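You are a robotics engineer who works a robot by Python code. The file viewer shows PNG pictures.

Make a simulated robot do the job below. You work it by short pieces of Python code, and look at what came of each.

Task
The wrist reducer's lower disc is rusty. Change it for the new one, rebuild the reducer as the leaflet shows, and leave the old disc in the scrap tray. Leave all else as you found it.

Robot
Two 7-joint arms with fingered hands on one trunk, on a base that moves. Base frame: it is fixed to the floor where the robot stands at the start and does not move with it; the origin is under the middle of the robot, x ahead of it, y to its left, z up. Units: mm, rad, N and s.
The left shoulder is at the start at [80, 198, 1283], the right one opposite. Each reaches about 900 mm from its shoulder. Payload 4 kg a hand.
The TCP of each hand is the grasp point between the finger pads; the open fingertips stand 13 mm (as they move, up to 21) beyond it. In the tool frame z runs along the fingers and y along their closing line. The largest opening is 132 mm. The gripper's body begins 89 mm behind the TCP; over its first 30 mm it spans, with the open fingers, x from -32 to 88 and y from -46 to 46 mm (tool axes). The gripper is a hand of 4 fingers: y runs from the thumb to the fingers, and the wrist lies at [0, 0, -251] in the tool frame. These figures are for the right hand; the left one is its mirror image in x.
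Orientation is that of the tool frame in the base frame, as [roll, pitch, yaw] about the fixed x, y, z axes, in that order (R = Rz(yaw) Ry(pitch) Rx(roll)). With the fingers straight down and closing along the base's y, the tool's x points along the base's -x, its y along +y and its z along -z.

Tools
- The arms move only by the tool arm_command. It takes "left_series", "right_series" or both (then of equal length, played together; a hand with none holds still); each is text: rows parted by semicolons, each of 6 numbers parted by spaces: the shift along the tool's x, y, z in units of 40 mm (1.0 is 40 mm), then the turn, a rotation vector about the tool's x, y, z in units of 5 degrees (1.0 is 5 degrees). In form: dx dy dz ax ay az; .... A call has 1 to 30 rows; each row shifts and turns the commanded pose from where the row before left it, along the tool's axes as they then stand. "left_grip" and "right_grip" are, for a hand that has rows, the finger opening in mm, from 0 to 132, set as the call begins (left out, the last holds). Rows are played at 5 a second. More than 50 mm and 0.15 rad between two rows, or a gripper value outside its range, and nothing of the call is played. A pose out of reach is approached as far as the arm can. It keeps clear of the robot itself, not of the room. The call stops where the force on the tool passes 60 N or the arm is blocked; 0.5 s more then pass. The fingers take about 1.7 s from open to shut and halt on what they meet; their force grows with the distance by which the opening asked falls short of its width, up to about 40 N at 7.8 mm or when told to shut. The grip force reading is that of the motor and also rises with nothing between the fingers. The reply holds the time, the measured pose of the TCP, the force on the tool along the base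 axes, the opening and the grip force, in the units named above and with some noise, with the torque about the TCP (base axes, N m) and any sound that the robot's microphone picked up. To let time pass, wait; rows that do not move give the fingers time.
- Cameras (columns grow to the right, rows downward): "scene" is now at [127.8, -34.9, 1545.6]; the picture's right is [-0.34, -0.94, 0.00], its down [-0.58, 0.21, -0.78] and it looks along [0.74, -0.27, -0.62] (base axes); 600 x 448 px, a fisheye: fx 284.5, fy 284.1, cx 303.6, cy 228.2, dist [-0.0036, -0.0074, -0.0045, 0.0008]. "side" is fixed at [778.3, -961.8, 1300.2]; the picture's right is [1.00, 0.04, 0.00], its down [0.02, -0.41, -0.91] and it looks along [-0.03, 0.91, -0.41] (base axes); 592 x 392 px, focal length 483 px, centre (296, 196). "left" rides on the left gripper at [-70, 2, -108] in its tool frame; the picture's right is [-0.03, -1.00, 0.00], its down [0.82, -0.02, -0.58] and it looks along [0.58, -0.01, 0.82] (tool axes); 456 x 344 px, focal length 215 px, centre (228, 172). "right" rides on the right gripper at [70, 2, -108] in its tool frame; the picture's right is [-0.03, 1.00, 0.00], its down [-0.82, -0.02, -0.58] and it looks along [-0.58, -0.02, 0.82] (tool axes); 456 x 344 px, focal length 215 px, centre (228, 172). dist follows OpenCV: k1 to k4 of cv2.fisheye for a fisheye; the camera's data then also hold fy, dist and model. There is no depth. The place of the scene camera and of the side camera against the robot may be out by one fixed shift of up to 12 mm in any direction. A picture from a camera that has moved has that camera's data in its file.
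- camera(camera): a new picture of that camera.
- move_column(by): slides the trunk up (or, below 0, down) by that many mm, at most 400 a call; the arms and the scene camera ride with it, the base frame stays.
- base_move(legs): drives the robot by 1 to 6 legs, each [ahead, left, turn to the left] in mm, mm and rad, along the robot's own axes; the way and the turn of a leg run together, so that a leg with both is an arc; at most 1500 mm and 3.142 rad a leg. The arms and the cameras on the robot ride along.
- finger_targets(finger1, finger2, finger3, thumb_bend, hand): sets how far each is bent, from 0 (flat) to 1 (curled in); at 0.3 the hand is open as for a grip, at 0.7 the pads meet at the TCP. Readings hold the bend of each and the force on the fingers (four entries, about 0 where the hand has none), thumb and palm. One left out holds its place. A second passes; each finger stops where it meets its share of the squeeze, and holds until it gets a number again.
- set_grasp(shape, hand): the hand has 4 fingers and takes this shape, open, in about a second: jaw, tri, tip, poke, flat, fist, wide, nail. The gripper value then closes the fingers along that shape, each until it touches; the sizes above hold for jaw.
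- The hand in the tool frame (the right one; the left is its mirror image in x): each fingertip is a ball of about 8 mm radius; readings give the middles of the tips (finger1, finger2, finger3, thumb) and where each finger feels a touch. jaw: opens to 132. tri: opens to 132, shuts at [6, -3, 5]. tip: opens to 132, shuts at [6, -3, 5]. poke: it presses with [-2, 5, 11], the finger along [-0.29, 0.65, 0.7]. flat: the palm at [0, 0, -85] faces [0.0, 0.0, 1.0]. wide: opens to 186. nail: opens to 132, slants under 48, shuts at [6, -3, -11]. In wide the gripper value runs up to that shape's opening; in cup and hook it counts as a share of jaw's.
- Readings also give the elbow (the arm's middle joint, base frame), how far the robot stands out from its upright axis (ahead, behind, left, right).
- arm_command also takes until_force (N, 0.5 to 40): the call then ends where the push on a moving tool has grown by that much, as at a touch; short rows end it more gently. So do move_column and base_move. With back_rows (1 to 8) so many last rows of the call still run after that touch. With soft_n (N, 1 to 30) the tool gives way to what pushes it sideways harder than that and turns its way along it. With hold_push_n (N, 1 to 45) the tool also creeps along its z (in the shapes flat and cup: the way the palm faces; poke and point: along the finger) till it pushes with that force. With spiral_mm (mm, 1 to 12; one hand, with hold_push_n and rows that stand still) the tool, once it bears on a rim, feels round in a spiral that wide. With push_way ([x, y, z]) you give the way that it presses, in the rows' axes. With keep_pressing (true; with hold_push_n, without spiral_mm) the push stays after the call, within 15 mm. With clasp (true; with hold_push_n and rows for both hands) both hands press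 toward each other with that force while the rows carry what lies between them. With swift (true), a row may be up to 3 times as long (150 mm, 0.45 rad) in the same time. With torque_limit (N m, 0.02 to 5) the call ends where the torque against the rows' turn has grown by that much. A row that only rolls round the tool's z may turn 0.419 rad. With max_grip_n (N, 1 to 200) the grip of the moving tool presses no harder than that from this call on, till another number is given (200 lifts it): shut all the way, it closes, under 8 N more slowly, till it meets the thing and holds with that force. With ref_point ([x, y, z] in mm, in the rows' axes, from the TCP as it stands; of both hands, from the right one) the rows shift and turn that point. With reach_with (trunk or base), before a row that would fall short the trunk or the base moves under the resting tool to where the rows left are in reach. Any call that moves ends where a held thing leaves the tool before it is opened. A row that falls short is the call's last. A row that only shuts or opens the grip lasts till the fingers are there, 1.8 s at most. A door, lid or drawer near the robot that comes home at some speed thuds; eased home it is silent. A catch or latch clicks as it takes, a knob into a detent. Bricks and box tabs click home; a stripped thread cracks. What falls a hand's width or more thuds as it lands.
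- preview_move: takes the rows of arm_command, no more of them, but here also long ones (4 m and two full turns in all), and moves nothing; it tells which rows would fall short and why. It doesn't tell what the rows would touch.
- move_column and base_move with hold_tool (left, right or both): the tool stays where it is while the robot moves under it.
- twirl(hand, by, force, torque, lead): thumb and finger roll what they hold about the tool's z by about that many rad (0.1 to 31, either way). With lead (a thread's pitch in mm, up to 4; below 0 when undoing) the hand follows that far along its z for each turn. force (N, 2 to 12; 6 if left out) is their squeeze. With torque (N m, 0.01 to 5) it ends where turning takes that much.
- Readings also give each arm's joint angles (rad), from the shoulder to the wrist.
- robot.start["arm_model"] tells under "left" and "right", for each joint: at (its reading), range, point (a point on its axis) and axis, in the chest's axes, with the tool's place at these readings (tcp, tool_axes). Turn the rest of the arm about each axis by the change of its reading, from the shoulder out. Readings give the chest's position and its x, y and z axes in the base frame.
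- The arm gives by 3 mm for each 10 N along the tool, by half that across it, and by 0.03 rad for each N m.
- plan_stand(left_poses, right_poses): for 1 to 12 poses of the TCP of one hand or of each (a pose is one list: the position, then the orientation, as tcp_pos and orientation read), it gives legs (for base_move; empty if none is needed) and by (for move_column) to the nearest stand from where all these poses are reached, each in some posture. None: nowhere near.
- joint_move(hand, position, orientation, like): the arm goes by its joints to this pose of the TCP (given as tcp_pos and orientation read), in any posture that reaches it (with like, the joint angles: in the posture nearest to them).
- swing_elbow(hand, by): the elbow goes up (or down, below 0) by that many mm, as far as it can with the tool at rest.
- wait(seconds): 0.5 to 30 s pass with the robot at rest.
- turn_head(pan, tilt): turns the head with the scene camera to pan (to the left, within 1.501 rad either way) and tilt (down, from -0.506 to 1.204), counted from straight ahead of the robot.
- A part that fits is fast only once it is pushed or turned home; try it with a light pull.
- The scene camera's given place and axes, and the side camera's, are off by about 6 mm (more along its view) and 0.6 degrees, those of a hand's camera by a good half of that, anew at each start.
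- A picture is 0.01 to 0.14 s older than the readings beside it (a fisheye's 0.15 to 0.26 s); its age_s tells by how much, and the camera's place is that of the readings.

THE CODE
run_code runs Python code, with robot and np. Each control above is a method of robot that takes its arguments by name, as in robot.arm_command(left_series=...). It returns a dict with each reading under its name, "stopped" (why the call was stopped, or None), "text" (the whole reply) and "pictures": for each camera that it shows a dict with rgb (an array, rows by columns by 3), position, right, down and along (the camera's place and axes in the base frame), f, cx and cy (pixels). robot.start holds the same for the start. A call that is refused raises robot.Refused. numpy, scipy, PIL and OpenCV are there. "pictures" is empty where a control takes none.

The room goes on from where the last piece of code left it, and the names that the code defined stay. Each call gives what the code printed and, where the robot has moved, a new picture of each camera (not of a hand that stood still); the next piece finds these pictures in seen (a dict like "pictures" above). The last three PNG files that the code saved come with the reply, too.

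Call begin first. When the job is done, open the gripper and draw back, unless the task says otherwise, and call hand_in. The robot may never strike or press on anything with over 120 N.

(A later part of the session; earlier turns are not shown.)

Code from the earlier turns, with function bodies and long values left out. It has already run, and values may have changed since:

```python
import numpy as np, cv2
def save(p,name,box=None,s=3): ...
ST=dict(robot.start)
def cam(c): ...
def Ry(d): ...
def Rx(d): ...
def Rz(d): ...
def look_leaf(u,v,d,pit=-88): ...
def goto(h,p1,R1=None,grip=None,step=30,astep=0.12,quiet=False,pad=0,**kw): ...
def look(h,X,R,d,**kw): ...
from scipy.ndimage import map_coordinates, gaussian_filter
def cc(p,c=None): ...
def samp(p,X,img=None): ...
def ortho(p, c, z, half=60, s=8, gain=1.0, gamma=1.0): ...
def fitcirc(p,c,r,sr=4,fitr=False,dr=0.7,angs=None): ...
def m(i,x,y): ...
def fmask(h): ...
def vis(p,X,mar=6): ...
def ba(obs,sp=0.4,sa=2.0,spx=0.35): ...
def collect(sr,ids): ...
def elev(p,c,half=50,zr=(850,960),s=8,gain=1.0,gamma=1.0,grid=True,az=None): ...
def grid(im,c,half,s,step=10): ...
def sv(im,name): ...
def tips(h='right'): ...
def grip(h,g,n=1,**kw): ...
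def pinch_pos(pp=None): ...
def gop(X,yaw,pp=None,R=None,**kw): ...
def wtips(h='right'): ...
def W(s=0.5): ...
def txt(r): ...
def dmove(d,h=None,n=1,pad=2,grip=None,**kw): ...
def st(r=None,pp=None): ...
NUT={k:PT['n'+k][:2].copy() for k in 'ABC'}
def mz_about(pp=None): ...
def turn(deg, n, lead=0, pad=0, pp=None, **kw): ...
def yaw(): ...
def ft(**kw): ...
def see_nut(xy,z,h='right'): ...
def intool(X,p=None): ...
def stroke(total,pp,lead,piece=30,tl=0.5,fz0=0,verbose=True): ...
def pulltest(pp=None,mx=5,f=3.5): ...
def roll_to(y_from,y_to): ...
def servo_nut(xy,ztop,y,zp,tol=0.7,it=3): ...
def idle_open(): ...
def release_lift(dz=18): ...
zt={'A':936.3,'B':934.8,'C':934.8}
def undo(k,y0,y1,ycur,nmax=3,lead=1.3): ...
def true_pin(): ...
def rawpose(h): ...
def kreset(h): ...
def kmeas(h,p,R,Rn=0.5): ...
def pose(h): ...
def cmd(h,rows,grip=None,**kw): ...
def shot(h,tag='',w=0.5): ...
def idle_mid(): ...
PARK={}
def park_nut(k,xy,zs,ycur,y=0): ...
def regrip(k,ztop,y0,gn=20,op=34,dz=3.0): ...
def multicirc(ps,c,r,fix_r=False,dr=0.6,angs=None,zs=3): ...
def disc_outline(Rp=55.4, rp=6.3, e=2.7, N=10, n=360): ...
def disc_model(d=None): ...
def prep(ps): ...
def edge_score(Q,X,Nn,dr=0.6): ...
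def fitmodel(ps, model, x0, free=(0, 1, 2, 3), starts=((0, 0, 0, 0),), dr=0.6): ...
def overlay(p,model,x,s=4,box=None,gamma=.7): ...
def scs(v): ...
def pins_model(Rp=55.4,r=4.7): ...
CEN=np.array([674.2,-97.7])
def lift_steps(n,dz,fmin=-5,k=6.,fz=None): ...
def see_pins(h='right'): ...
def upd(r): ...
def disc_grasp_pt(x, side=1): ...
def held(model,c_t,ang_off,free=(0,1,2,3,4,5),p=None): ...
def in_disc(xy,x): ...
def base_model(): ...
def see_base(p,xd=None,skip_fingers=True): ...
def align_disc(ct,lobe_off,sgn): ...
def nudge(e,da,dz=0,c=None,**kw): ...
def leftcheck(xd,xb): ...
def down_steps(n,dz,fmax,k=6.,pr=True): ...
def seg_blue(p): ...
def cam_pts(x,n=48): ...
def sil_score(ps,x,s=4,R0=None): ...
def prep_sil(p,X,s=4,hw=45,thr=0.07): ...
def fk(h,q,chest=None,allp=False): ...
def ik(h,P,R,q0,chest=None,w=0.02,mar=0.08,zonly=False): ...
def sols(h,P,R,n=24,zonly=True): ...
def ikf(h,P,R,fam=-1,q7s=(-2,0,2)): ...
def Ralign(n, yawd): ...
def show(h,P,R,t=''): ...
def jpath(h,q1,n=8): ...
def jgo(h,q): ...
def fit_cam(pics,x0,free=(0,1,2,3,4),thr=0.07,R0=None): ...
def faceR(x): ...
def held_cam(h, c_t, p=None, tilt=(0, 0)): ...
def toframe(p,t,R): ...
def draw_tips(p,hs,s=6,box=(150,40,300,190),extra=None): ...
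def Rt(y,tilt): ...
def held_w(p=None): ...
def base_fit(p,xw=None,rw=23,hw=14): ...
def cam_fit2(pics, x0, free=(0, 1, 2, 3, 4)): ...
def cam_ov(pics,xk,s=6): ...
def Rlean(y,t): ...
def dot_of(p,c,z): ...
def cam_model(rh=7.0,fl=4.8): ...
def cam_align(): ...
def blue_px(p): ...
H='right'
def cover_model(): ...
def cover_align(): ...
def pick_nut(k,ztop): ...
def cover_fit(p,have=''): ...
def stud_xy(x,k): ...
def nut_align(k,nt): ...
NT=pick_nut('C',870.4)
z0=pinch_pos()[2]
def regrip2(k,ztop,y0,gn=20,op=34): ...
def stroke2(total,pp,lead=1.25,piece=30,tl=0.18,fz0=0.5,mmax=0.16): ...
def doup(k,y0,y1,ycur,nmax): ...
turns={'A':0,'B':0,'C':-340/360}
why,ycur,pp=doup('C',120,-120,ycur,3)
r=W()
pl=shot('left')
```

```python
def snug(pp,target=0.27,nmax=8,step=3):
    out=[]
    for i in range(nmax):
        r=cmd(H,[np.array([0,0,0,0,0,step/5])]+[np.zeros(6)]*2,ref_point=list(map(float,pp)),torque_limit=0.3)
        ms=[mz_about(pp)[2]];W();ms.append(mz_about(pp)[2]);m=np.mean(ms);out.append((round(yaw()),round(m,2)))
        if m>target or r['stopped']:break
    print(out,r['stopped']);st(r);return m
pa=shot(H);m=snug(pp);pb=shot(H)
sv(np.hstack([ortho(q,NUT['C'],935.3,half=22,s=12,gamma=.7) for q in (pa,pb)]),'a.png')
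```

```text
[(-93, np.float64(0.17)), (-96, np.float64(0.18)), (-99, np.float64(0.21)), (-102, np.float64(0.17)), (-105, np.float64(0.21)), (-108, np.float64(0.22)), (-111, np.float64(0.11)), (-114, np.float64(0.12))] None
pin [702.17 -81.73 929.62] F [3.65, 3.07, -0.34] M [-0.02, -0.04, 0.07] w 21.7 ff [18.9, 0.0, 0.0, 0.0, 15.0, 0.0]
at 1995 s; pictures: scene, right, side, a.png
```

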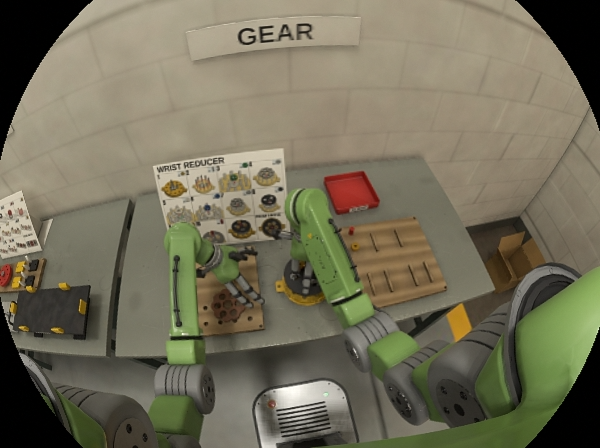

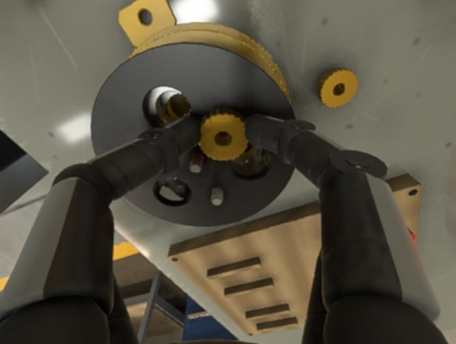

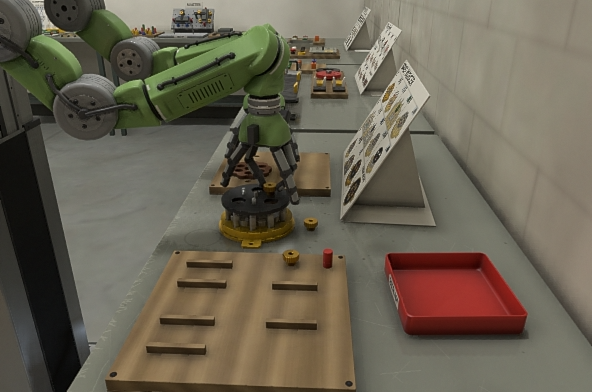

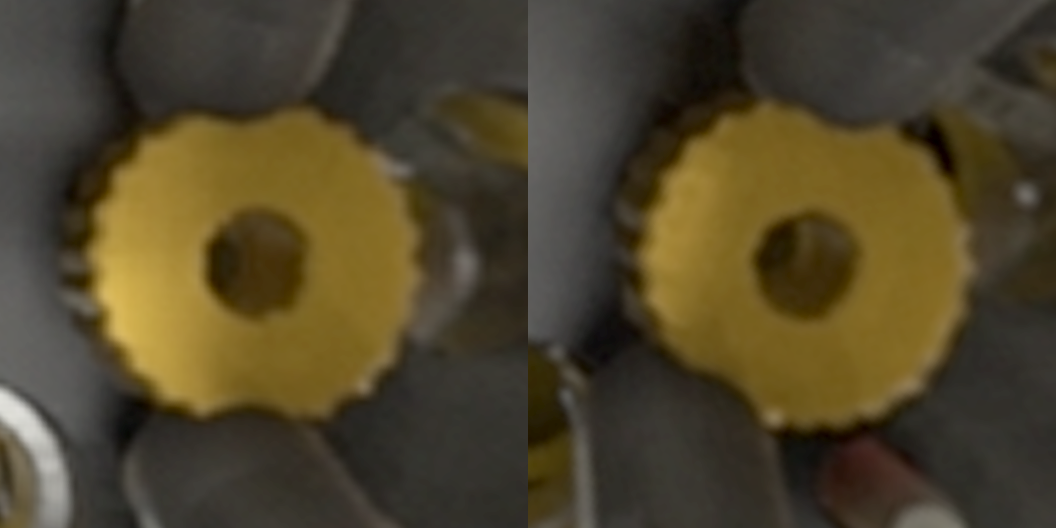

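```python
def knurl(p,k,z=935.3,N=None):
    c,_,_=fitcirc(p,[*NUT[k],z],13.2,sr=3);c2,_,_=fitcirc(p,c,4.15,sr=1);c=(c+c2)/2
    yw_=np.degrees(np.arctan2(-p['R'][1,0],-p['R'][0,0]))
    a=np.radians(yw_+np.r_[np.arange(-58,58,1.),np.arange(122,238,1.)]);q=cc(p);img=gaussian_filter(p['rgb'].astype(float),(0.3,0.3,0))
    sig=0
    for rr in (12.9,13.3,13.7):
        v=samp(q,c+rr*np.c_[np.cos(a),np.sin(a),0*a],img);sig=sig+(v[:,0]-v[:,2])
    from scipy.ndimage import gaussian_filter1d as g1
    h=len(a)//2;sig=np.r_[sig[:h]-g1(sig[:h],7),sig[h:]-g1(sig[h:],7)]
    if N is None: return [(n,round(abs((sig*np.exp(-1j*n*a)).mean()),2)) for n in range(16,34,2)]
    z_=(sig*np.exp(1j*N*a)).mean();return round(np.degrees(np.angle(z_))/N,1),round(abs(z_),2),round(yw_)
print(knurl(pa,'C'));print(knurl(pb,'C'))
print(knurl(pa,'C',N=24),knurl(pb,'C',N=24))
```

```text
[(16, np.float64(0.86)), (18, np.float64(1.08)), (20, np.float64(2.56)), (22, np.float64(3.18)), (24, np.float64(7.91)), (26, np.float64(4.02)), (28, np.float64(0.89)), (30, np.float64(0.38)), (32, np.float64(0.83))]
[(16, np.float64(0.77)), (18, np.float64(0.28)), (20, np.float64(0.45)), (22, np.float64(1.87)), (24, np.float64(4.34)), (26, np.float64(3.13)), (28, np.float64(0.7)), (30, np.float64(0.64)), (32, np.float64(0.97))]
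(np.float64(-4.1), np.float64(7.91), -90) (np.float64(-2.3), np.float64(4.34), -114)
at 1995 s; pictures: none, as the robot has not moved
```

```python
release_lift();roll_to(-114,40)
pp=regrip2('C',935.3,40,gn=30)
def snug2(k,pp,target=0.3,nmax=8,step=3):
    p=shot(H);print('start',knurl(p,k,N=24),round(mz_about(pp)[2],2))
    corr=np.zeros(3)
    for i in range(nmax):
        r=cmd(H,[np.r_[pose(H)[1].T@corr/40,0,0,step/5]]+[np.zeros(6)]*2,ref_point=list(map(float,pp)),torque_limit=0.3)
        F=np.array(r.get(H+'_mean force',ST[H+'_ft_force']));corr=np.clip(F/8,-.5,.5)*(np.abs(F)>1)
        ms=[mz_about(pp)[2]];p=shot(H);ms.append(mz_about(pp)[2]);m=np.mean(ms);print(knurl(p,k,N=24),round(m,2),F,ST[H+'_finger forces'][::4],r['stopped'] or '')
        if m>target or r['stopped']:break
    return m
m=snug2('C',pp)
```

```text
regrip e [0.17 0.44] pp [16.5   0.13  5.  ] z 932.3 ff [27.4, 0.0, 0.1, 0.0, 26.5, 0.0] F [-0.38, -0.18, -0.02]
start (np.float64(-2.7), np.float64(2.87), 40) 0.02
(np.float64(-2.1), np.float64(2.74), 37) 0.02 [-3.57 -0.94  0.05] [27.3, 26.3] 
(np.float64(-2.8), np.float64(2.39), 34) 0.12 [-2.59 -0.29  0.  ] [27.4, 27.0] 
(np.float64(-3.2), np.float64(3.3), 31) 0.21 [ 0.29 -0.26  0.12] [27.9, 27.0] 
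(np.float64(-4.3), np.float64(2.9), 28) 0.24 [1.11 0.13 0.2 ] [27.0, 27.3] 
(np.float64(7.4), np.float64(3.89), 25) 0.25 [ 1.3   0.25 -0.19] [27.2, 27.5] 
(np.float64(4.6), np.float64(3.51), 22) 0.25 [ 1.57  0.58 -2.53] [27.0, 27.3] 
(np.float64(2.5), np.float64(3.38), 19) 0.26 [-1.2   0.42 -0.83] [28.3, 27.0] 
(np.float64(0.6), np.float64(3.08), 16) 0.28 [ 0.08  0.37 -0.8 ] [27.9, 27.9]
at 2022 s; pictures: scene, right, side
```

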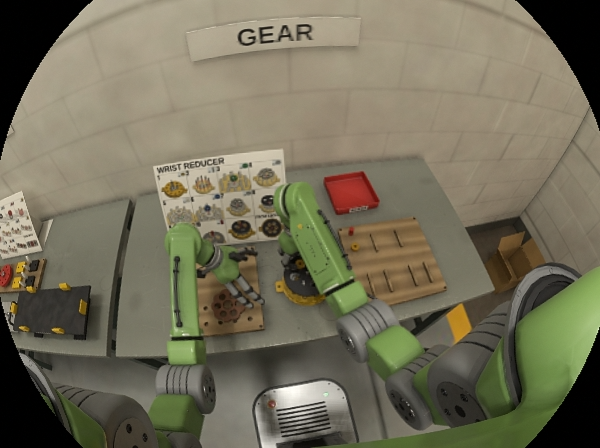

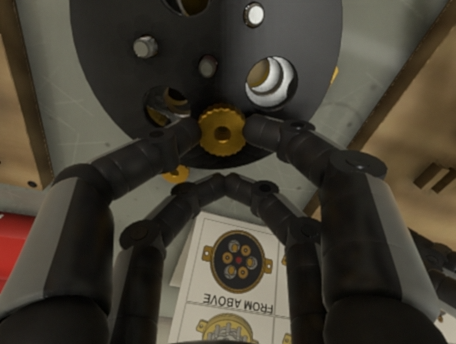

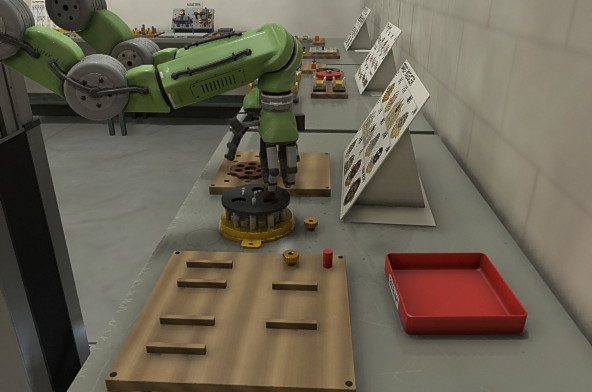

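```python
r=cmd(H,[np.array([0,0,0,0,0,-5/5])]+[np.zeros(6)],ref_point=list(map(float,pp)))
r=grip(H,38,n=7);st(r);r=dmove([0,0,28],n=3,pad=0)
gop([760,-110,960],0,quiet=True)
NT=pick_nut('B',870.0)
gop([*NUT['B'],966],0,quiet=True,step=20);roll_to(0,100);gop([*NUT['B'],966],100,pp=NT,quiet=True);roll_to(100,195)
gop([*NUT['B'],962],205,pp=NT,quiet=True,pad=1);print(ST['right_joint angles'])
idle_open();st()
gop([*NUT['B'],955],205,pp=NT,quiet=True,pad=1)
e,c,p,x,M=nut_align('B',NT)
sv(overlay(p,M,x,4,(78,0,378,260),gamma=.6),'a.png')
```

```text
pin [700.38 -82.77 932.15] F [-0.06, -0.02, -0.57] M [-0.04, 0.01, 0.0] w 38.2 ff [0.0, 0.0, 0.1, 0.1, 0.0, 0.0]  
pin [ 783.   -111.62  866.27] F [0.1, -0.14, 0.0] M [0.0, 0.0, -0.05] w 17.0 ff [16.8, 0.1, 0.0, 0.0, 16.8, 0.0]  
e [-0.73  0.28] [[18.5, 14.2, 4.1], None, None, [18.0, -13.3, 4.2]]
pin [ 783.06 -111.69  870.2 ] F [0.61, -0.15, -0.54] M [0.03, -0.01, 0.01] w 17.0 ff [16.9, 0.1, 0.1, 0.0, 16.8, 0.0]  
nut in tool [17.98  0.09  1.27] [18.07  0.03  1.27]
[-0.302, -0.567, 1.424, 0.923, 2.347, 2.227, -2.494]
pin [647.96 -81.33 957.92] F [-0.7, -1.1, -0.4] M [-0.02, 0.0, -0.02] w 22.2 ff [17.2, 0.0, 0.1, 0.0, 17.3, 0.1]  
nut [648.11 -80.91 954.34] cover [674.6  -98.08] 1.91 179 err [-0.05 -1.15]
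at 2050 s; pictures: scene, right, side, a.png
```

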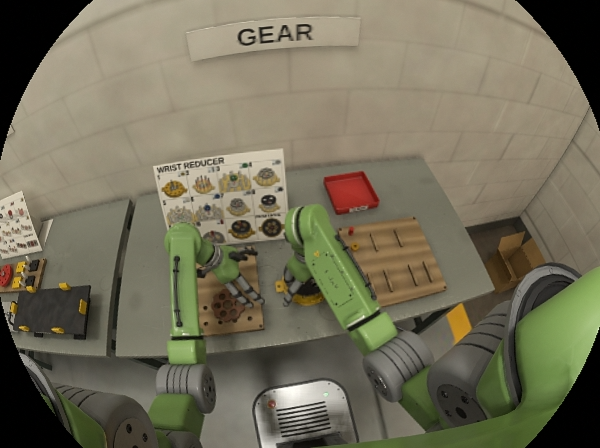

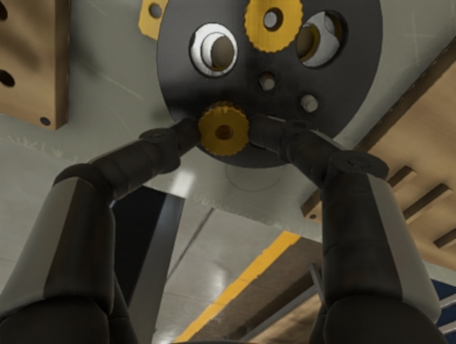

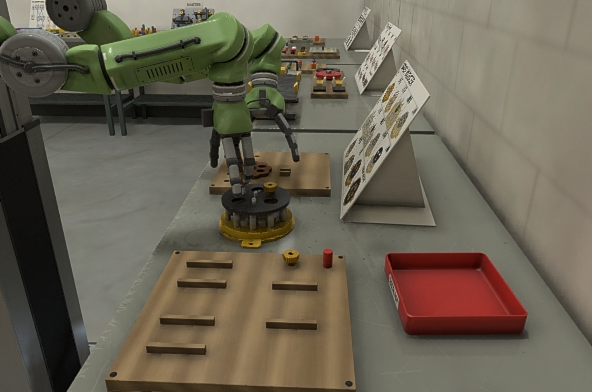

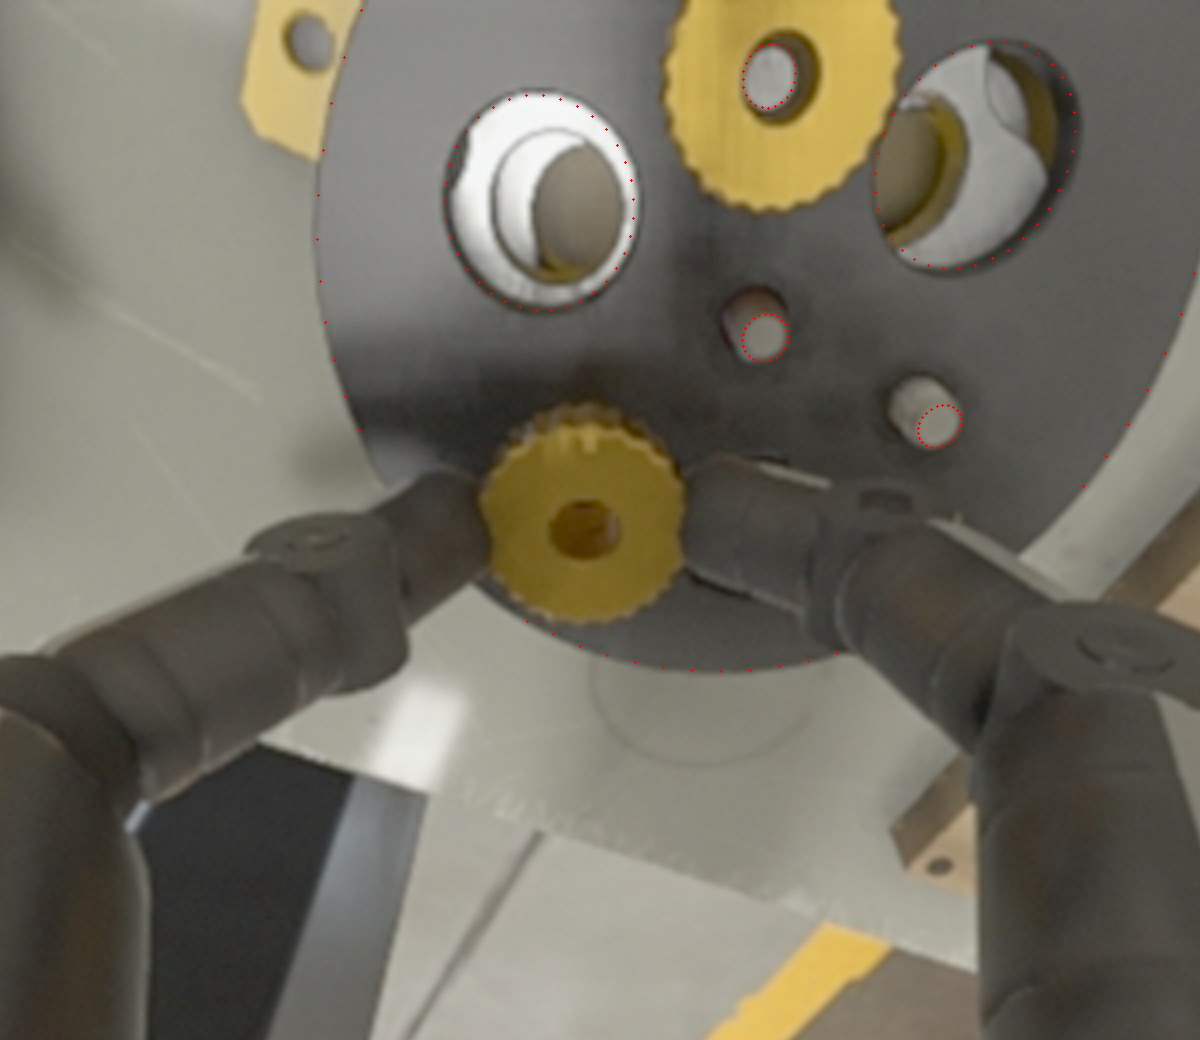

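```python
def start_nut(k,NT,y0,y1,e,c):
    bias=0.4*np.array([np.cos(np.radians(y0)),np.sin(np.radians(y0))])
    r=dmove([e[0]+bias[0],e[1]+bias[1],-(c[2]-950.5)],n=3,until_force=2.5)
    e,c,p,x,M=nut_align(k,NT);e=e+bias
    if np.abs(e).max()>0.4:
        r=dmove([e[0]*.9,e[1]*.9,0]);e,c,p,x,M=nut_align(k,NT)
    r=down_steps(17,0.9,1.5,k=5.,pr=False);st(r)
    z0=pinch_pos()[2];assert z0<937 and ST[H+'_mean force'][2]>1.5
    pp=np.r_[NT[:2],5];F=np.array(ST[H+'_mean force']);r=dmove([*np.clip(F[:2]/6,-.5,.5),0.2])
    done,why,lg=stroke2(y1-y0,pp,fz0=1.0,tl=0.2)
    print(k,'turned',round(done),'Mz',lg[:,3].round(2),'Fz',lg[:,2].round(1),'z',lg[:,1].round(1),why)
    assert not why
    turns[k]=done/360;return pulltest(),y0+done
ok,ycur=start_nut('B',NT,205,-120,e,c);print(ok,ycur)
pl=shot('left');sv(elev(pl,NUT['B'],40,(900,975),s=8,gamma=.7),'b.png')
```

```text
nut [647.97 -82.63 950.3 ] cover [674.1 -98.1] 1.92 178 err [-0.42  0.54]
nut [647.5  -82.23 950.36] cover [674.49 -97.35] 1.99 178 err [0.44 0.89]
pin [646.29 -81.71 932.56] F [0.45, 0.35, 2.39] M [-0.01, -0.04, 0.03] w 22.2 ff [17.5, 0.0, 0.1, 0.0, 18.1, 0.1]  
B turned -325 Mz [ 0.02  0.02  0.06 -0.01  0.04  0.    0.04  0.05  0.    0.04 -0.02] Fz [ 3.4  1.5  2.1  1.7  2.1  1.8  2.  -1.3 -0.1  1.6  0.9] z [932.7 933.4 934.  933.8 934.2 933.8 934.2 933.2 932.5 932.9 933.2] 
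held at 3.75 [-1.49, 0.01, -6.09]
True -120
at 2083 s; pictures: scene, right, side, b.png
```

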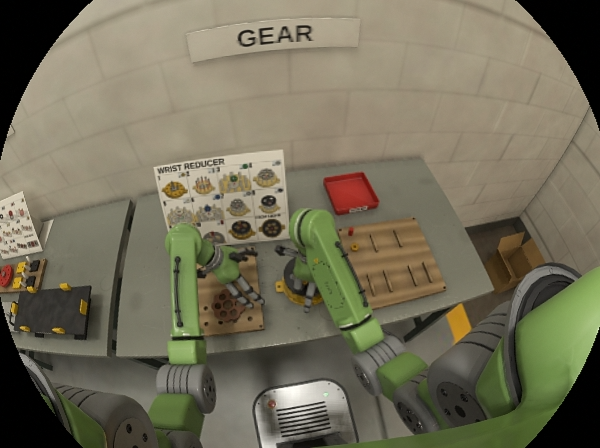

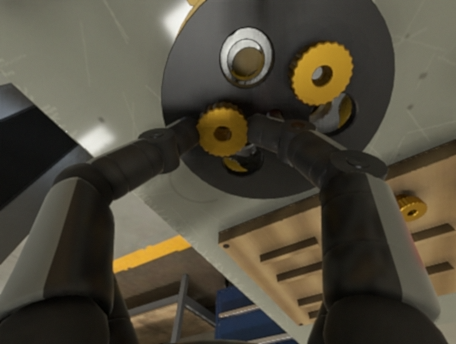

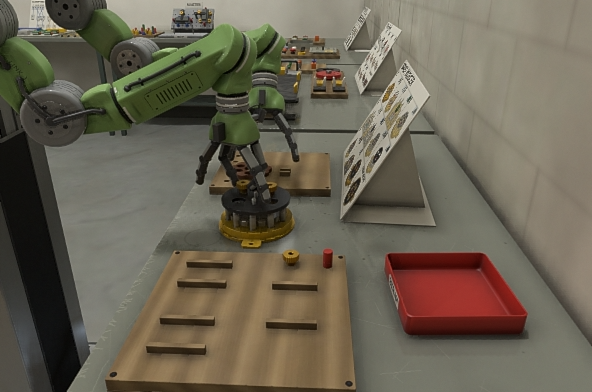

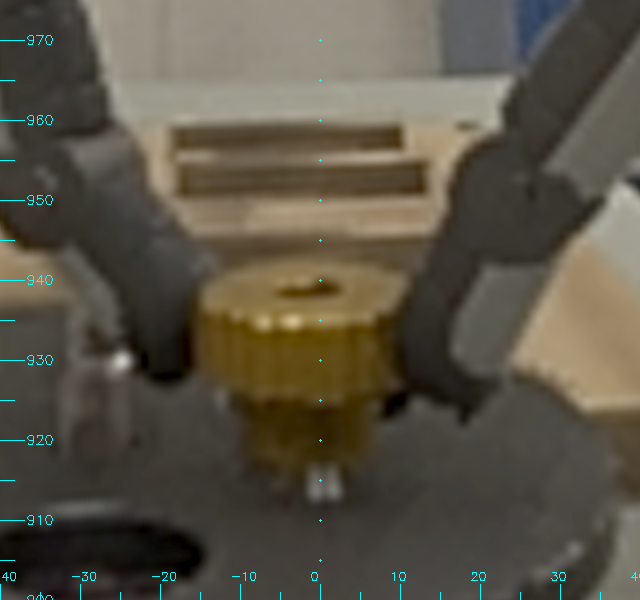

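```python
def release_lift(dz=18):
    r=ft(finger1=0.598,thumb_bend=0.593);r=W(0.5)
    ff=ST[H+'_finger forces']
    if max(ff)>1.5: print('release ff',ff,tips()[[0,3],1])
    if ff[0]>1.5 and ff[4]>1.5: r=ft(finger1=0.58,thumb_bend=0.575);r=W(0.5)
    r=dmove([0,0,dz],n=2,pad=0)
    return r
pp=np.r_[NT[:2],5]
r=turn(15,2,lead=1.25,pad=2,pp=pp);st(r);turns['B']+=15/360
zt['B']=938.4
why,ycur,pp=doup('B',195,-105,-105,3);print(why,ycur,turns)
pl=shot('left');sv(elev(pl,NUT['B'],40,(900,975),s=8,gamma=.7),'b.png')
```

```text
pin [647.94 -81.9  933.2 ] F [-4.17, -1.94, 0.69] M [-0.01, 0.02, 0.04] w 22.1 ff [16.3, 0.0, 0.0, 0.0, 19.8, 0.0]  
regrip e [-0.59  0.31] pp [16.94 -0.09  5.  ] z 934.8 ff [13.8, 0.0, 0.0, 0.1, 14.9, 0.0] F [0.16, 0.5, 0.14]
B turned -300 Mz [-0.02  0.01 -0.01  0.    0.02  0.02  0.04  0.05  0.01  0.04] Fz [ 0.3  0.   0.2  0.  -0.1  0.2 -0.1 -0.1  0.1  0.1] zt 937.4 
regrip e [ 0.34 -0.15] pp [17.24  0.53  5.  ] z 933.3 ff [17.4, 0.0, 0.1, 0.0, 17.3, 0.0] F [0.01, -0.04, 0.17]
B turned -300 Mz [ 0.05  0.03  0.    0.01  0.02  0.03  0.03  0.   -0.    0.  ] Fz [ 0.2  0.2  0.   0.  -0.1 -0.1  0.2 -0.1  0.   0.2] zt 936.3 
regrip e [0.93 0.46] pp [19.21 -0.18  5.  ] z 932.1 ff [17.6, 0.0, 0.0, 0.1, 17.7, 0.0] F [0.02, -0.08, -0.02]
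B turned -300 Mz [ 0.01  0.02  0.01  0.03  0.03  0.05  0.04  0.03 -0.01  0.05] Fz [-0.2 -0.   0.1 -0.1  0.8  0.   1.4  1.2  1.7  0.3] zt 935.3 
 -105 {'A': 0, 'B': np.float64(-3.3611111111111116), 'C': np.float64(-4.194444444444444)}
at 2176 s; pictures: scene, right, side, b.png
```

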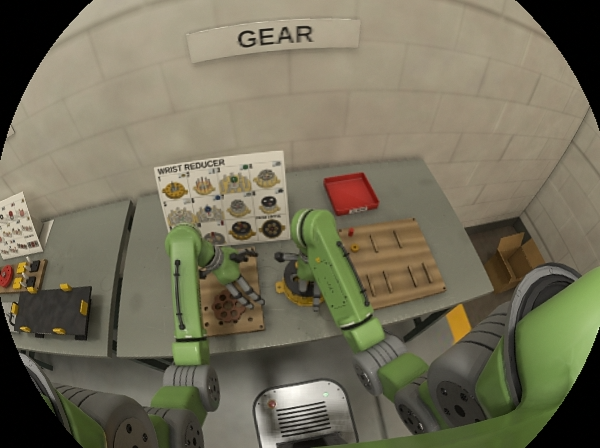

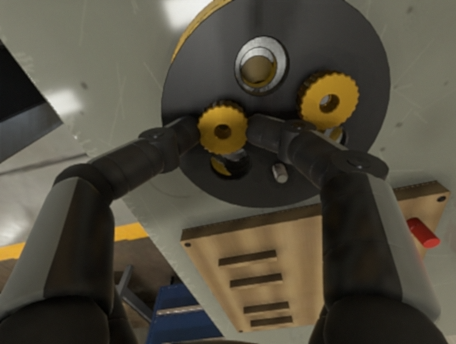

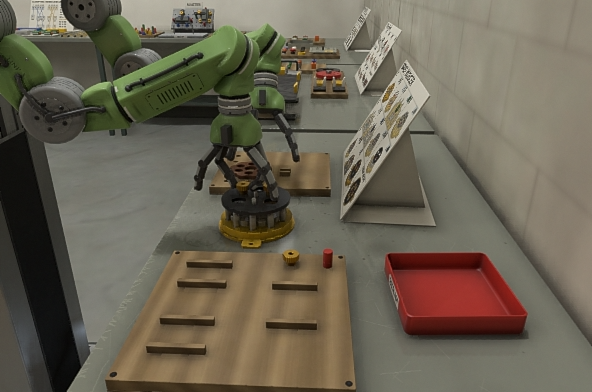

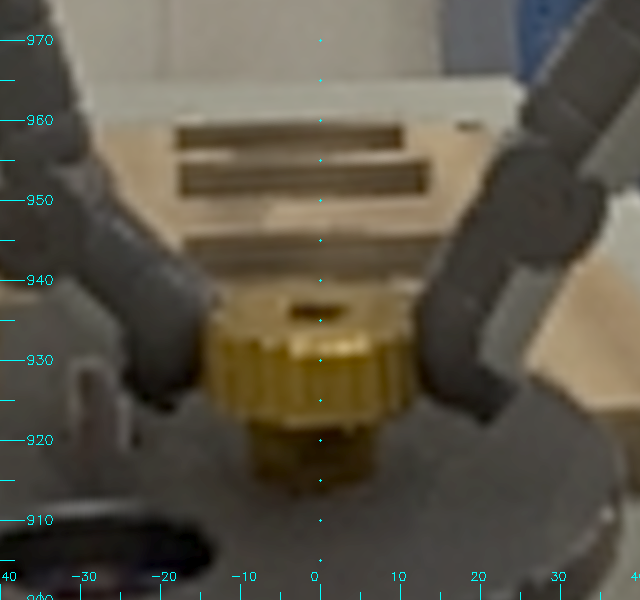

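```python
why,ycur,pp=doup('B',195,-105,ycur,2);print(why,ycur,turns)
r=W();st(r);print(mz_about(pp))
pl=shot('left');sv(elev(pl,NUT['B'],40,(900,975),s=8,gamma=.7),'b.png')
```

```text
regrip e [-0.17 -0.25] pp [17.72  0.22  5.  ] z 932.0 ff [17.1, 0.0, 0.0, 0.0, 17.5, 0.0] F [0.19, 0.05, 0.17]
B turned -300 Mz [ 0.04  0.06  0.02  0.03  0.01 -0.    0.03  0.02  0.08  0.14] Fz [-0.1  0.2 -0.1  0.2 -0.3 -0.3  1.6  2.   1.5  2.5] zt 935.3 
regrip e [-0.08 -0.15] pp [17.74  0.2   5.  ] z 932.4 ff [18.1, 0.1, 0.0, 0.0, 18.8, 0.0] F [-0.13, 0.43, -0.07]
B turned -21 Mz [0.09] Fz [0.5] zt 935.3 stop stopped in row 4 (right hand): the torque grew by the amount asked; the commanded pose is now the measured one
stop stopped in row 4 (right hand): the torque grew by the amount asked; the commanded pose is now the measured one 174.11132427655298 {'A': 0, 'B': np.float64(-4.252468543676242), 'C': np.float64(-4.194444444444444)}
pin [648.89 -82.06 932.56] F [-0.26, -0.14, -0.13] M [0.02, 0.03, 0.11] w 22.1 ff [19.2, 0.0, 0.1, 0.1, 19.0, 0.0]  
[0.02 0.03 0.11]
at 2226 s; pictures: scene, right, side, b.png
```

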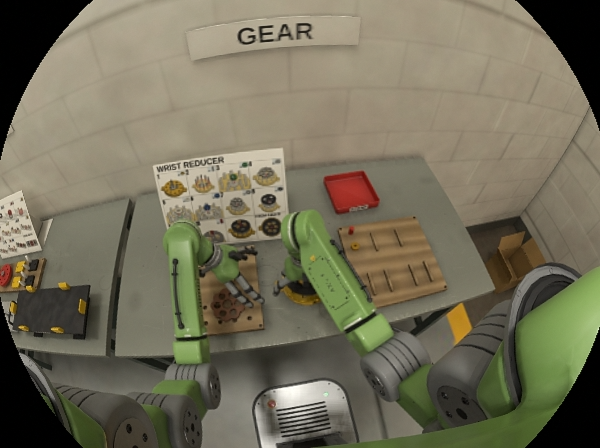

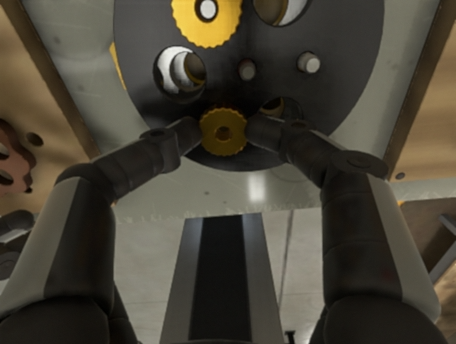

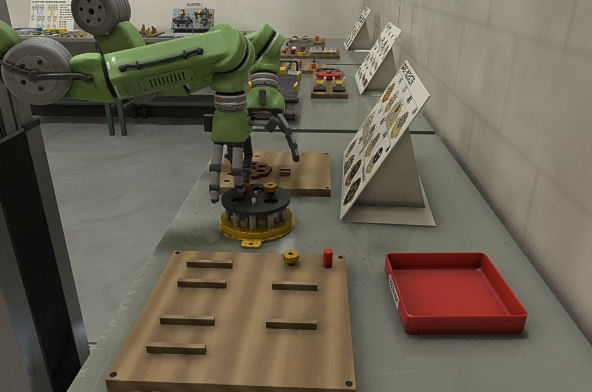

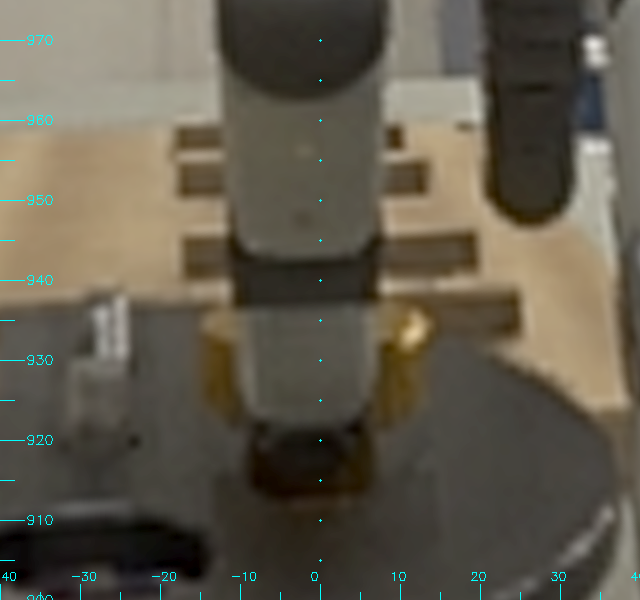

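```python
r=grip(H,0,n=10,max_grip_n=30);st(r)
m=snug2('B',pp,target=0.27,nmax=12)
```

```text
pin [648.94 -82.03 932.77] F [-0.03, 0.05, 0.4] M [0.01, -0.01, 0.06] w 37.4 ff [1.0, 0.0, 0.1, 0.1, 0.9, 0.0]  
start (np.float64(-6.2), np.float64(4.55), 174) 0.04
(np.float64(-5.6), np.float64(1.89), 171) 0.01 [0.16 0.52 0.6 ] [0.7, 1.1] 
(np.float64(-5.4), np.float64(0.76), 168) 0.04 [ 2.07 -0.94 -0.1 ] [27.3, 26.1] 
(np.float64(-6.2), np.float64(1.51), 165) 0.13 [ 3.21 -1.09  0.23] [28.1, 26.4] 
(np.float64(-6.5), np.float64(1.95), 162) 0.15 [ 2.85 -1.25  0.16] [27.8, 26.7] 
(np.float64(-7.1), np.float64(1.45), 159) 0.22 [ 3.92 -1.47  0.09] [28.5, 26.7] 
(np.float64(5.3), np.float64(1.64), 156) 0.26 [ 3.85 -1.47  0.34] [29.5, 26.8] 
(np.float64(5.2), np.float64(2.08), 153) 0.04 [ 5.34 -3.82 -0.13] [26.3, 25.5] 
(np.float64(5.6), np.float64(1.99), 150) 0.05 [ 5.51 -3.66  0.01] [25.8, 25.5] 
(np.float64(5.3), np.float64(1.7), 147) 0.09 [ 4.66 -3.67 -0.15] [25.6, 25.5] 
(np.float64(5.5), np.float64(1.36), 144) 0.14 [ 5.59 -5.15 -0.3 ] [27.5, 24.3] 
(np.float64(0.8), np.float64(0.55), 141) 0.05 [ 11.78 -16.03   0.15] [30.6, 0.1] 
(np.float64(0.6), np.float64(0.37), 138) 0.17 [ 10.4  -19.16   1.08] [33.7, 0.1]
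at 2246 s; pictures: scene, right, side
```

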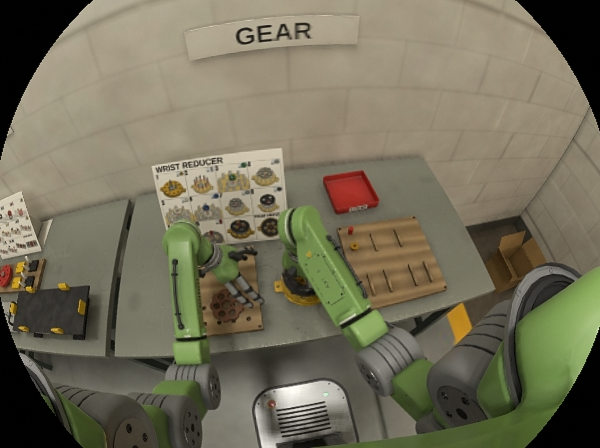

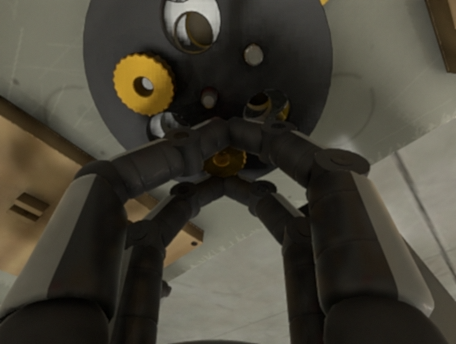

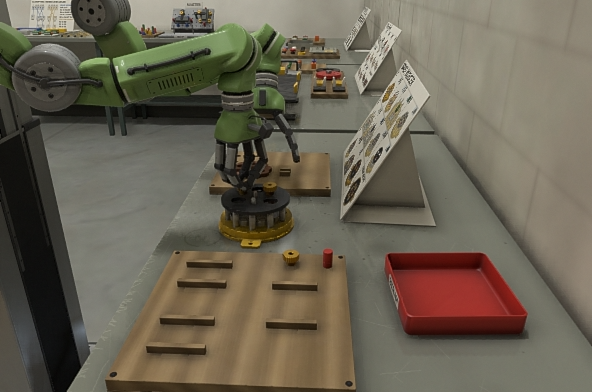

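```python
print(pinch_pos(),tips())
r=grip(H,40,n=8,max_grip_n=20);st(r);print(tips())
r=dmove([0,0,28],n=5,pad=1,until_force=5);st(r)
W();kreset('right')
gop([*CEN,965],90,quiet=True,pad=1)
p=shot(H);save(p,'a.png',(78,0,378,260),4)
pl=shot('left');sv(elev(pl,CEN,80,(880,960),s=8,gamma=.7),'b.png')
```

```text
[659.11 -92.62 932.09] [[ 18.1   7.5   1. ]
 [-17.8   4.1   4.1]
 [-18.5  -4.8   4.1]
 [ 19.9  -3.4  -1.3]]
pin [658.96 -92.94 933.17] F [-0.15, -0.44, 0.34] M [0.0, -0.03, -0.03] w 40.1 ff [0.0, 0.0, 0.1, 0.0, 0.0, 0.0]  
[[ 17.4  28.1   5.2]
 [-17.9  27.7   5. ]
 [-18.  -28.3   5.1]
 [ 18.1 -29.5   6. ]]
pin [652.94 -86.65 958.31] F [0.0, 0.6, -0.7] M [0.0, -0.01, -0.01] w 40.1 ff [0.0, 0.0, 0.0, 0.0, 0.0, 0.1]
at 2255 s; pictures: scene, right, side, a.png, b.png
```

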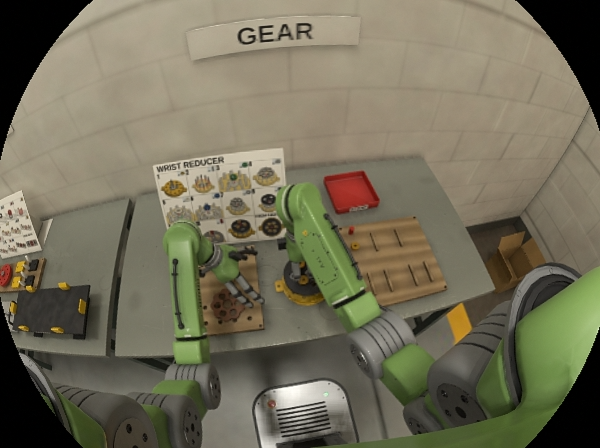

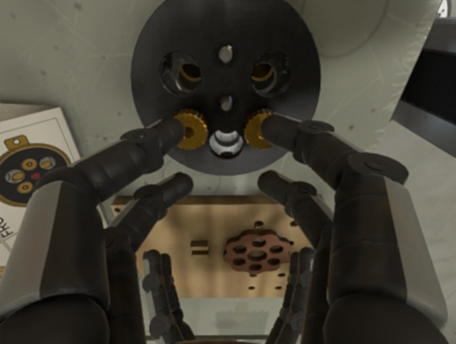

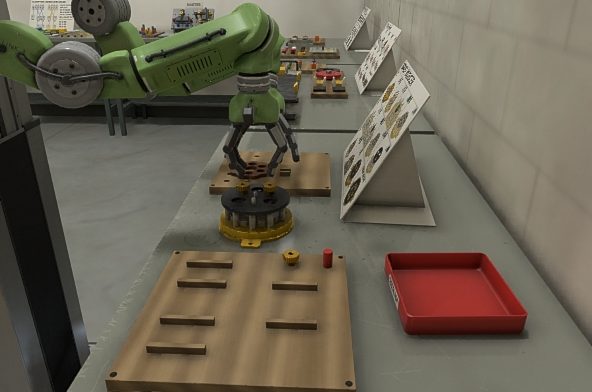

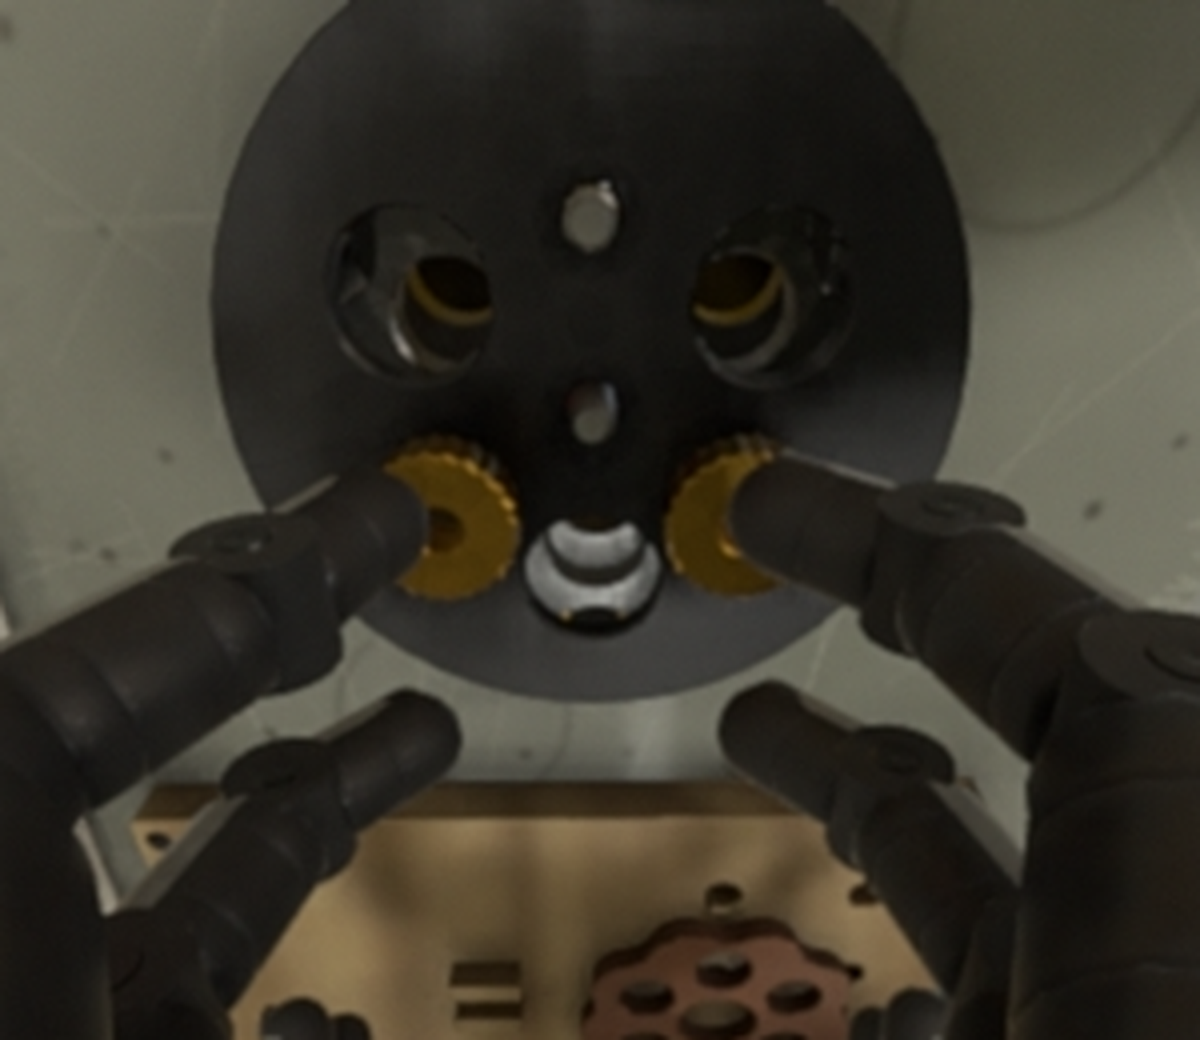

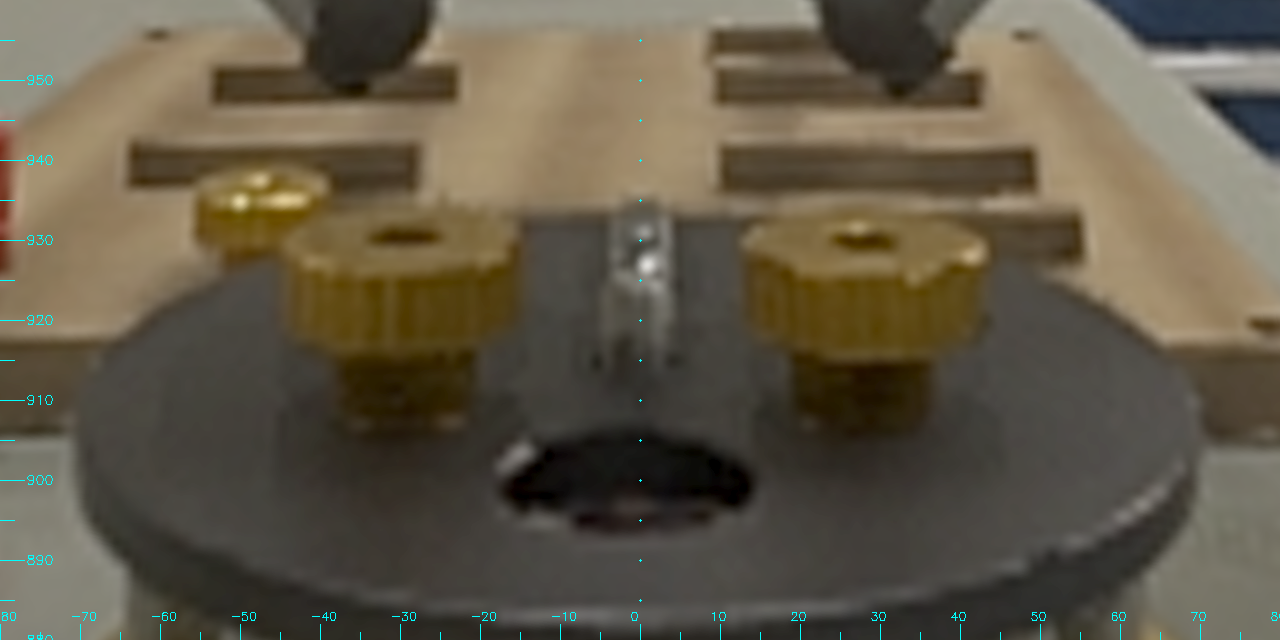

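```python
def snug2(k,pp,target=0.27,nmax=8,step=3):
    p=shot(H);print('start',knurl(p,k,N=24),round(mz_about(pp)[2],2));assert min(ST[H+'_finger forces'][::4])>15
    m=0
    for i in range(nmax):
        r=cmd(H,[np.r_[0,0,0,0,0,step/5]]+[np.zeros(6)]*2,ref_point=list(map(float,pp)),torque_limit=0.3)
        F=np.array(r.get(H+'_mean force',ST[H+'_ft_force']))
        ms=[mz_about(pp)[2]];p=shot(H);ms.append(mz_about(pp)[2]);mo=m;m=np.mean(ms);print(knurl(p,k,N=24),round(m,2),F,ST[H+'_finger forces'][::4],r['stopped'] or '')
        if m>target or r['stopped'] or np.abs(F).max()>6 or m<mo-0.1:break
    return m
def let_go(pp):
    r=cmd(H,[np.array([0,0,0,0,0,-4/5])]+[np.zeros(6)],ref_point=list(map(float,pp)))
    r=grip(H,35,n=7);st(r);r=dmove([0,0,28],n=3,pad=0)
roll_to(90,190)
pp=regrip2('B',935.3,195,gn=30)
m=snug2('B',pp);let_go(pp)
```

```text
regrip e [0.32 0.22] pp [18.4   0.35  5.  ] z 932.6 ff [26.4, 0.1, 0.0, 0.1, 28.5, 0.0] F [-0.05, 0.38, 0.1]
start (np.float64(5.3), np.float64(4.62), -165) 0.04
(np.float64(5.0), np.float64(5.12), -168) 0.11 [ 0.    3.53 -0.27] [26.5, 29.5] 
(np.float64(4.3), np.float64(5.48), -171) 0.21 [-0.15  3.15 -0.2 ] [27.5, 29.8] 
(np.float64(2.9), np.float64(4.57), -174) 0.26 [-0.28  2.14 -0.41] [28.0, 30.3] 
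(np.float64(2.3), np.float64(4.99), -177) 0.09 [3.47 2.2  0.21] [26.9, 27.4] 
pin [649.84 -81.62 932.57] F [0.17, 0.3, -0.28] M [0.03, -0.01, -0.02] w 35.8 ff [0.0, 0.0, 0.0, 0.1, 0.0, 0.0]
at 2278 s; pictures: scene, right, side
```

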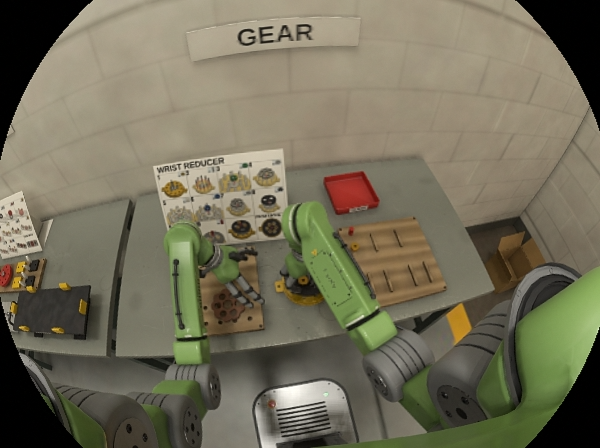

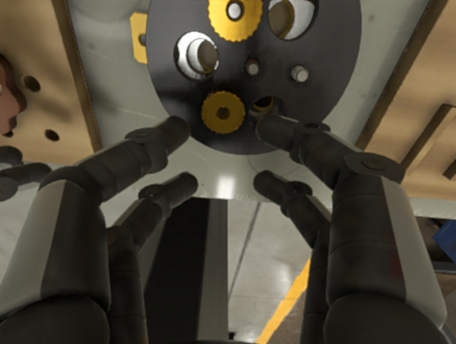

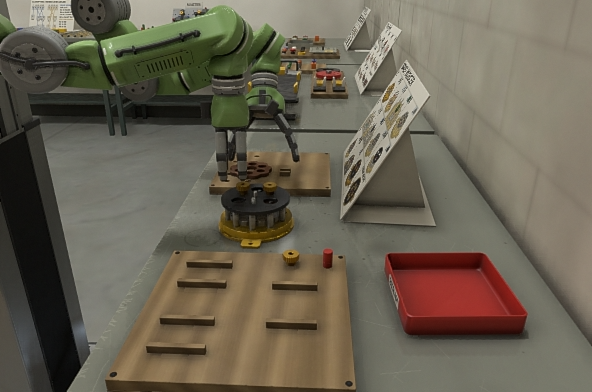

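```python
def pick_nut(k,ztop,y=0):
    xy=PARK[k][0]
    gop([*xy,ztop+45],y,grip=36,quiet=True,pad=3);gop([*xy,ztop+16],y,quiet=True,pad=2)
    c,e=servo_nut(xy,ztop,y,ztop-3.8,it=3)
    r=grip(H,0,n=8,max_grip_n=20);st(r);print('e',e,r.get('right_touch'))
    c2,c,p=see_nut(xy,ztop);nt=intool((c+c2)/2)
    r=dmove([0,0,4],n=2,pad=2);st(r)
    r=dmove([0,0,964-pinch_pos()[2]],n=6,pad=1)
    p=shot(H);X=p['tcp']+p['R']@nt;c,_,_=fitcirc(p,X,13.2,sr=2);c2,_,_=fitcirc(p,c,4.15,sr=1);nt2=intool((c+c2)/2,p);print('nut in tool',nt,nt2)
    return nt2
roll_to(186,90);gop([700,-180,965],45,quiet=True);gop([750,-270,960],45,quiet=True)
NT=pick_nut('A',890.3,45)
gop([*NUT['A'],968],60,quiet=True,step=20);roll_to(60,130);gop([*NUT['A'],968],130,pp=NT,quiet=True);roll_to(130,205)
gop([*NUT['A'],964],220,pp=NT,quiet=True,pad=1);print(ST['right_joint angles'])
idle_open();st()
gop([*NUT['A'],955],220,pp=NT,quiet=True,pad=1)
e,c,p,x,M=nut_align('A',NT)
sv(overlay(p,M,x,4,(78,0,378,260),gamma=.6),'a.png')
```

```text
right p [ 764.  -257.3  896.8] eul [-179.74    0.11 -134.93] F [-0.1, -0.5, 0.5] M [0.02, 0.01, 0.0] w 38.1 gf 0.1 stop stopped in row 4 (right hand): the force on the tool changed by as much as was asked; the commanded pose now lies on the row's line, as far along as the tool got t 2286.6
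servo stop
pin [ 750.12 -269.89  895.18] F [-0.13, 0.07, 1.15] M [-0.09, 0.07, -0.01] w 13.6 ff [16.0, 0.0, 0.0, 0.0, 17.6, 0.1]  
e [0.39 0.16] [[18.4, 11.1, 10.6], None, None, [17.3, -16.4, 11.3]]
pin [ 750.07 -269.95  896.65] F [-0.01, -0.05, 0.43] M [0.0, 0.04, -0.03] w 12.3 ff [14.8, 0.0, 0.1, 0.0, 16.4, 0.0]  
nut in tool [18.06 -2.65  9.41] [17.51 -3.72  9.41]
[-0.145, -0.51, 1.485, 0.796, 2.358, 2.213, -2.908]
pin [ 676.13 -131.11  968.36] F [-0.5, 0.2, -0.4] M [-0.02, 0.02, 0.0] w 12.0 ff [13.2, 0.0, 0.1, 0.0, 13.7, 0.0]  
nut [ 674.76 -127.02  955.13] cover [674.67 -97.52] 2.06 181 err [-0.68 -1.49]
at 2303 s; pictures: scene, right, side, a.png
```

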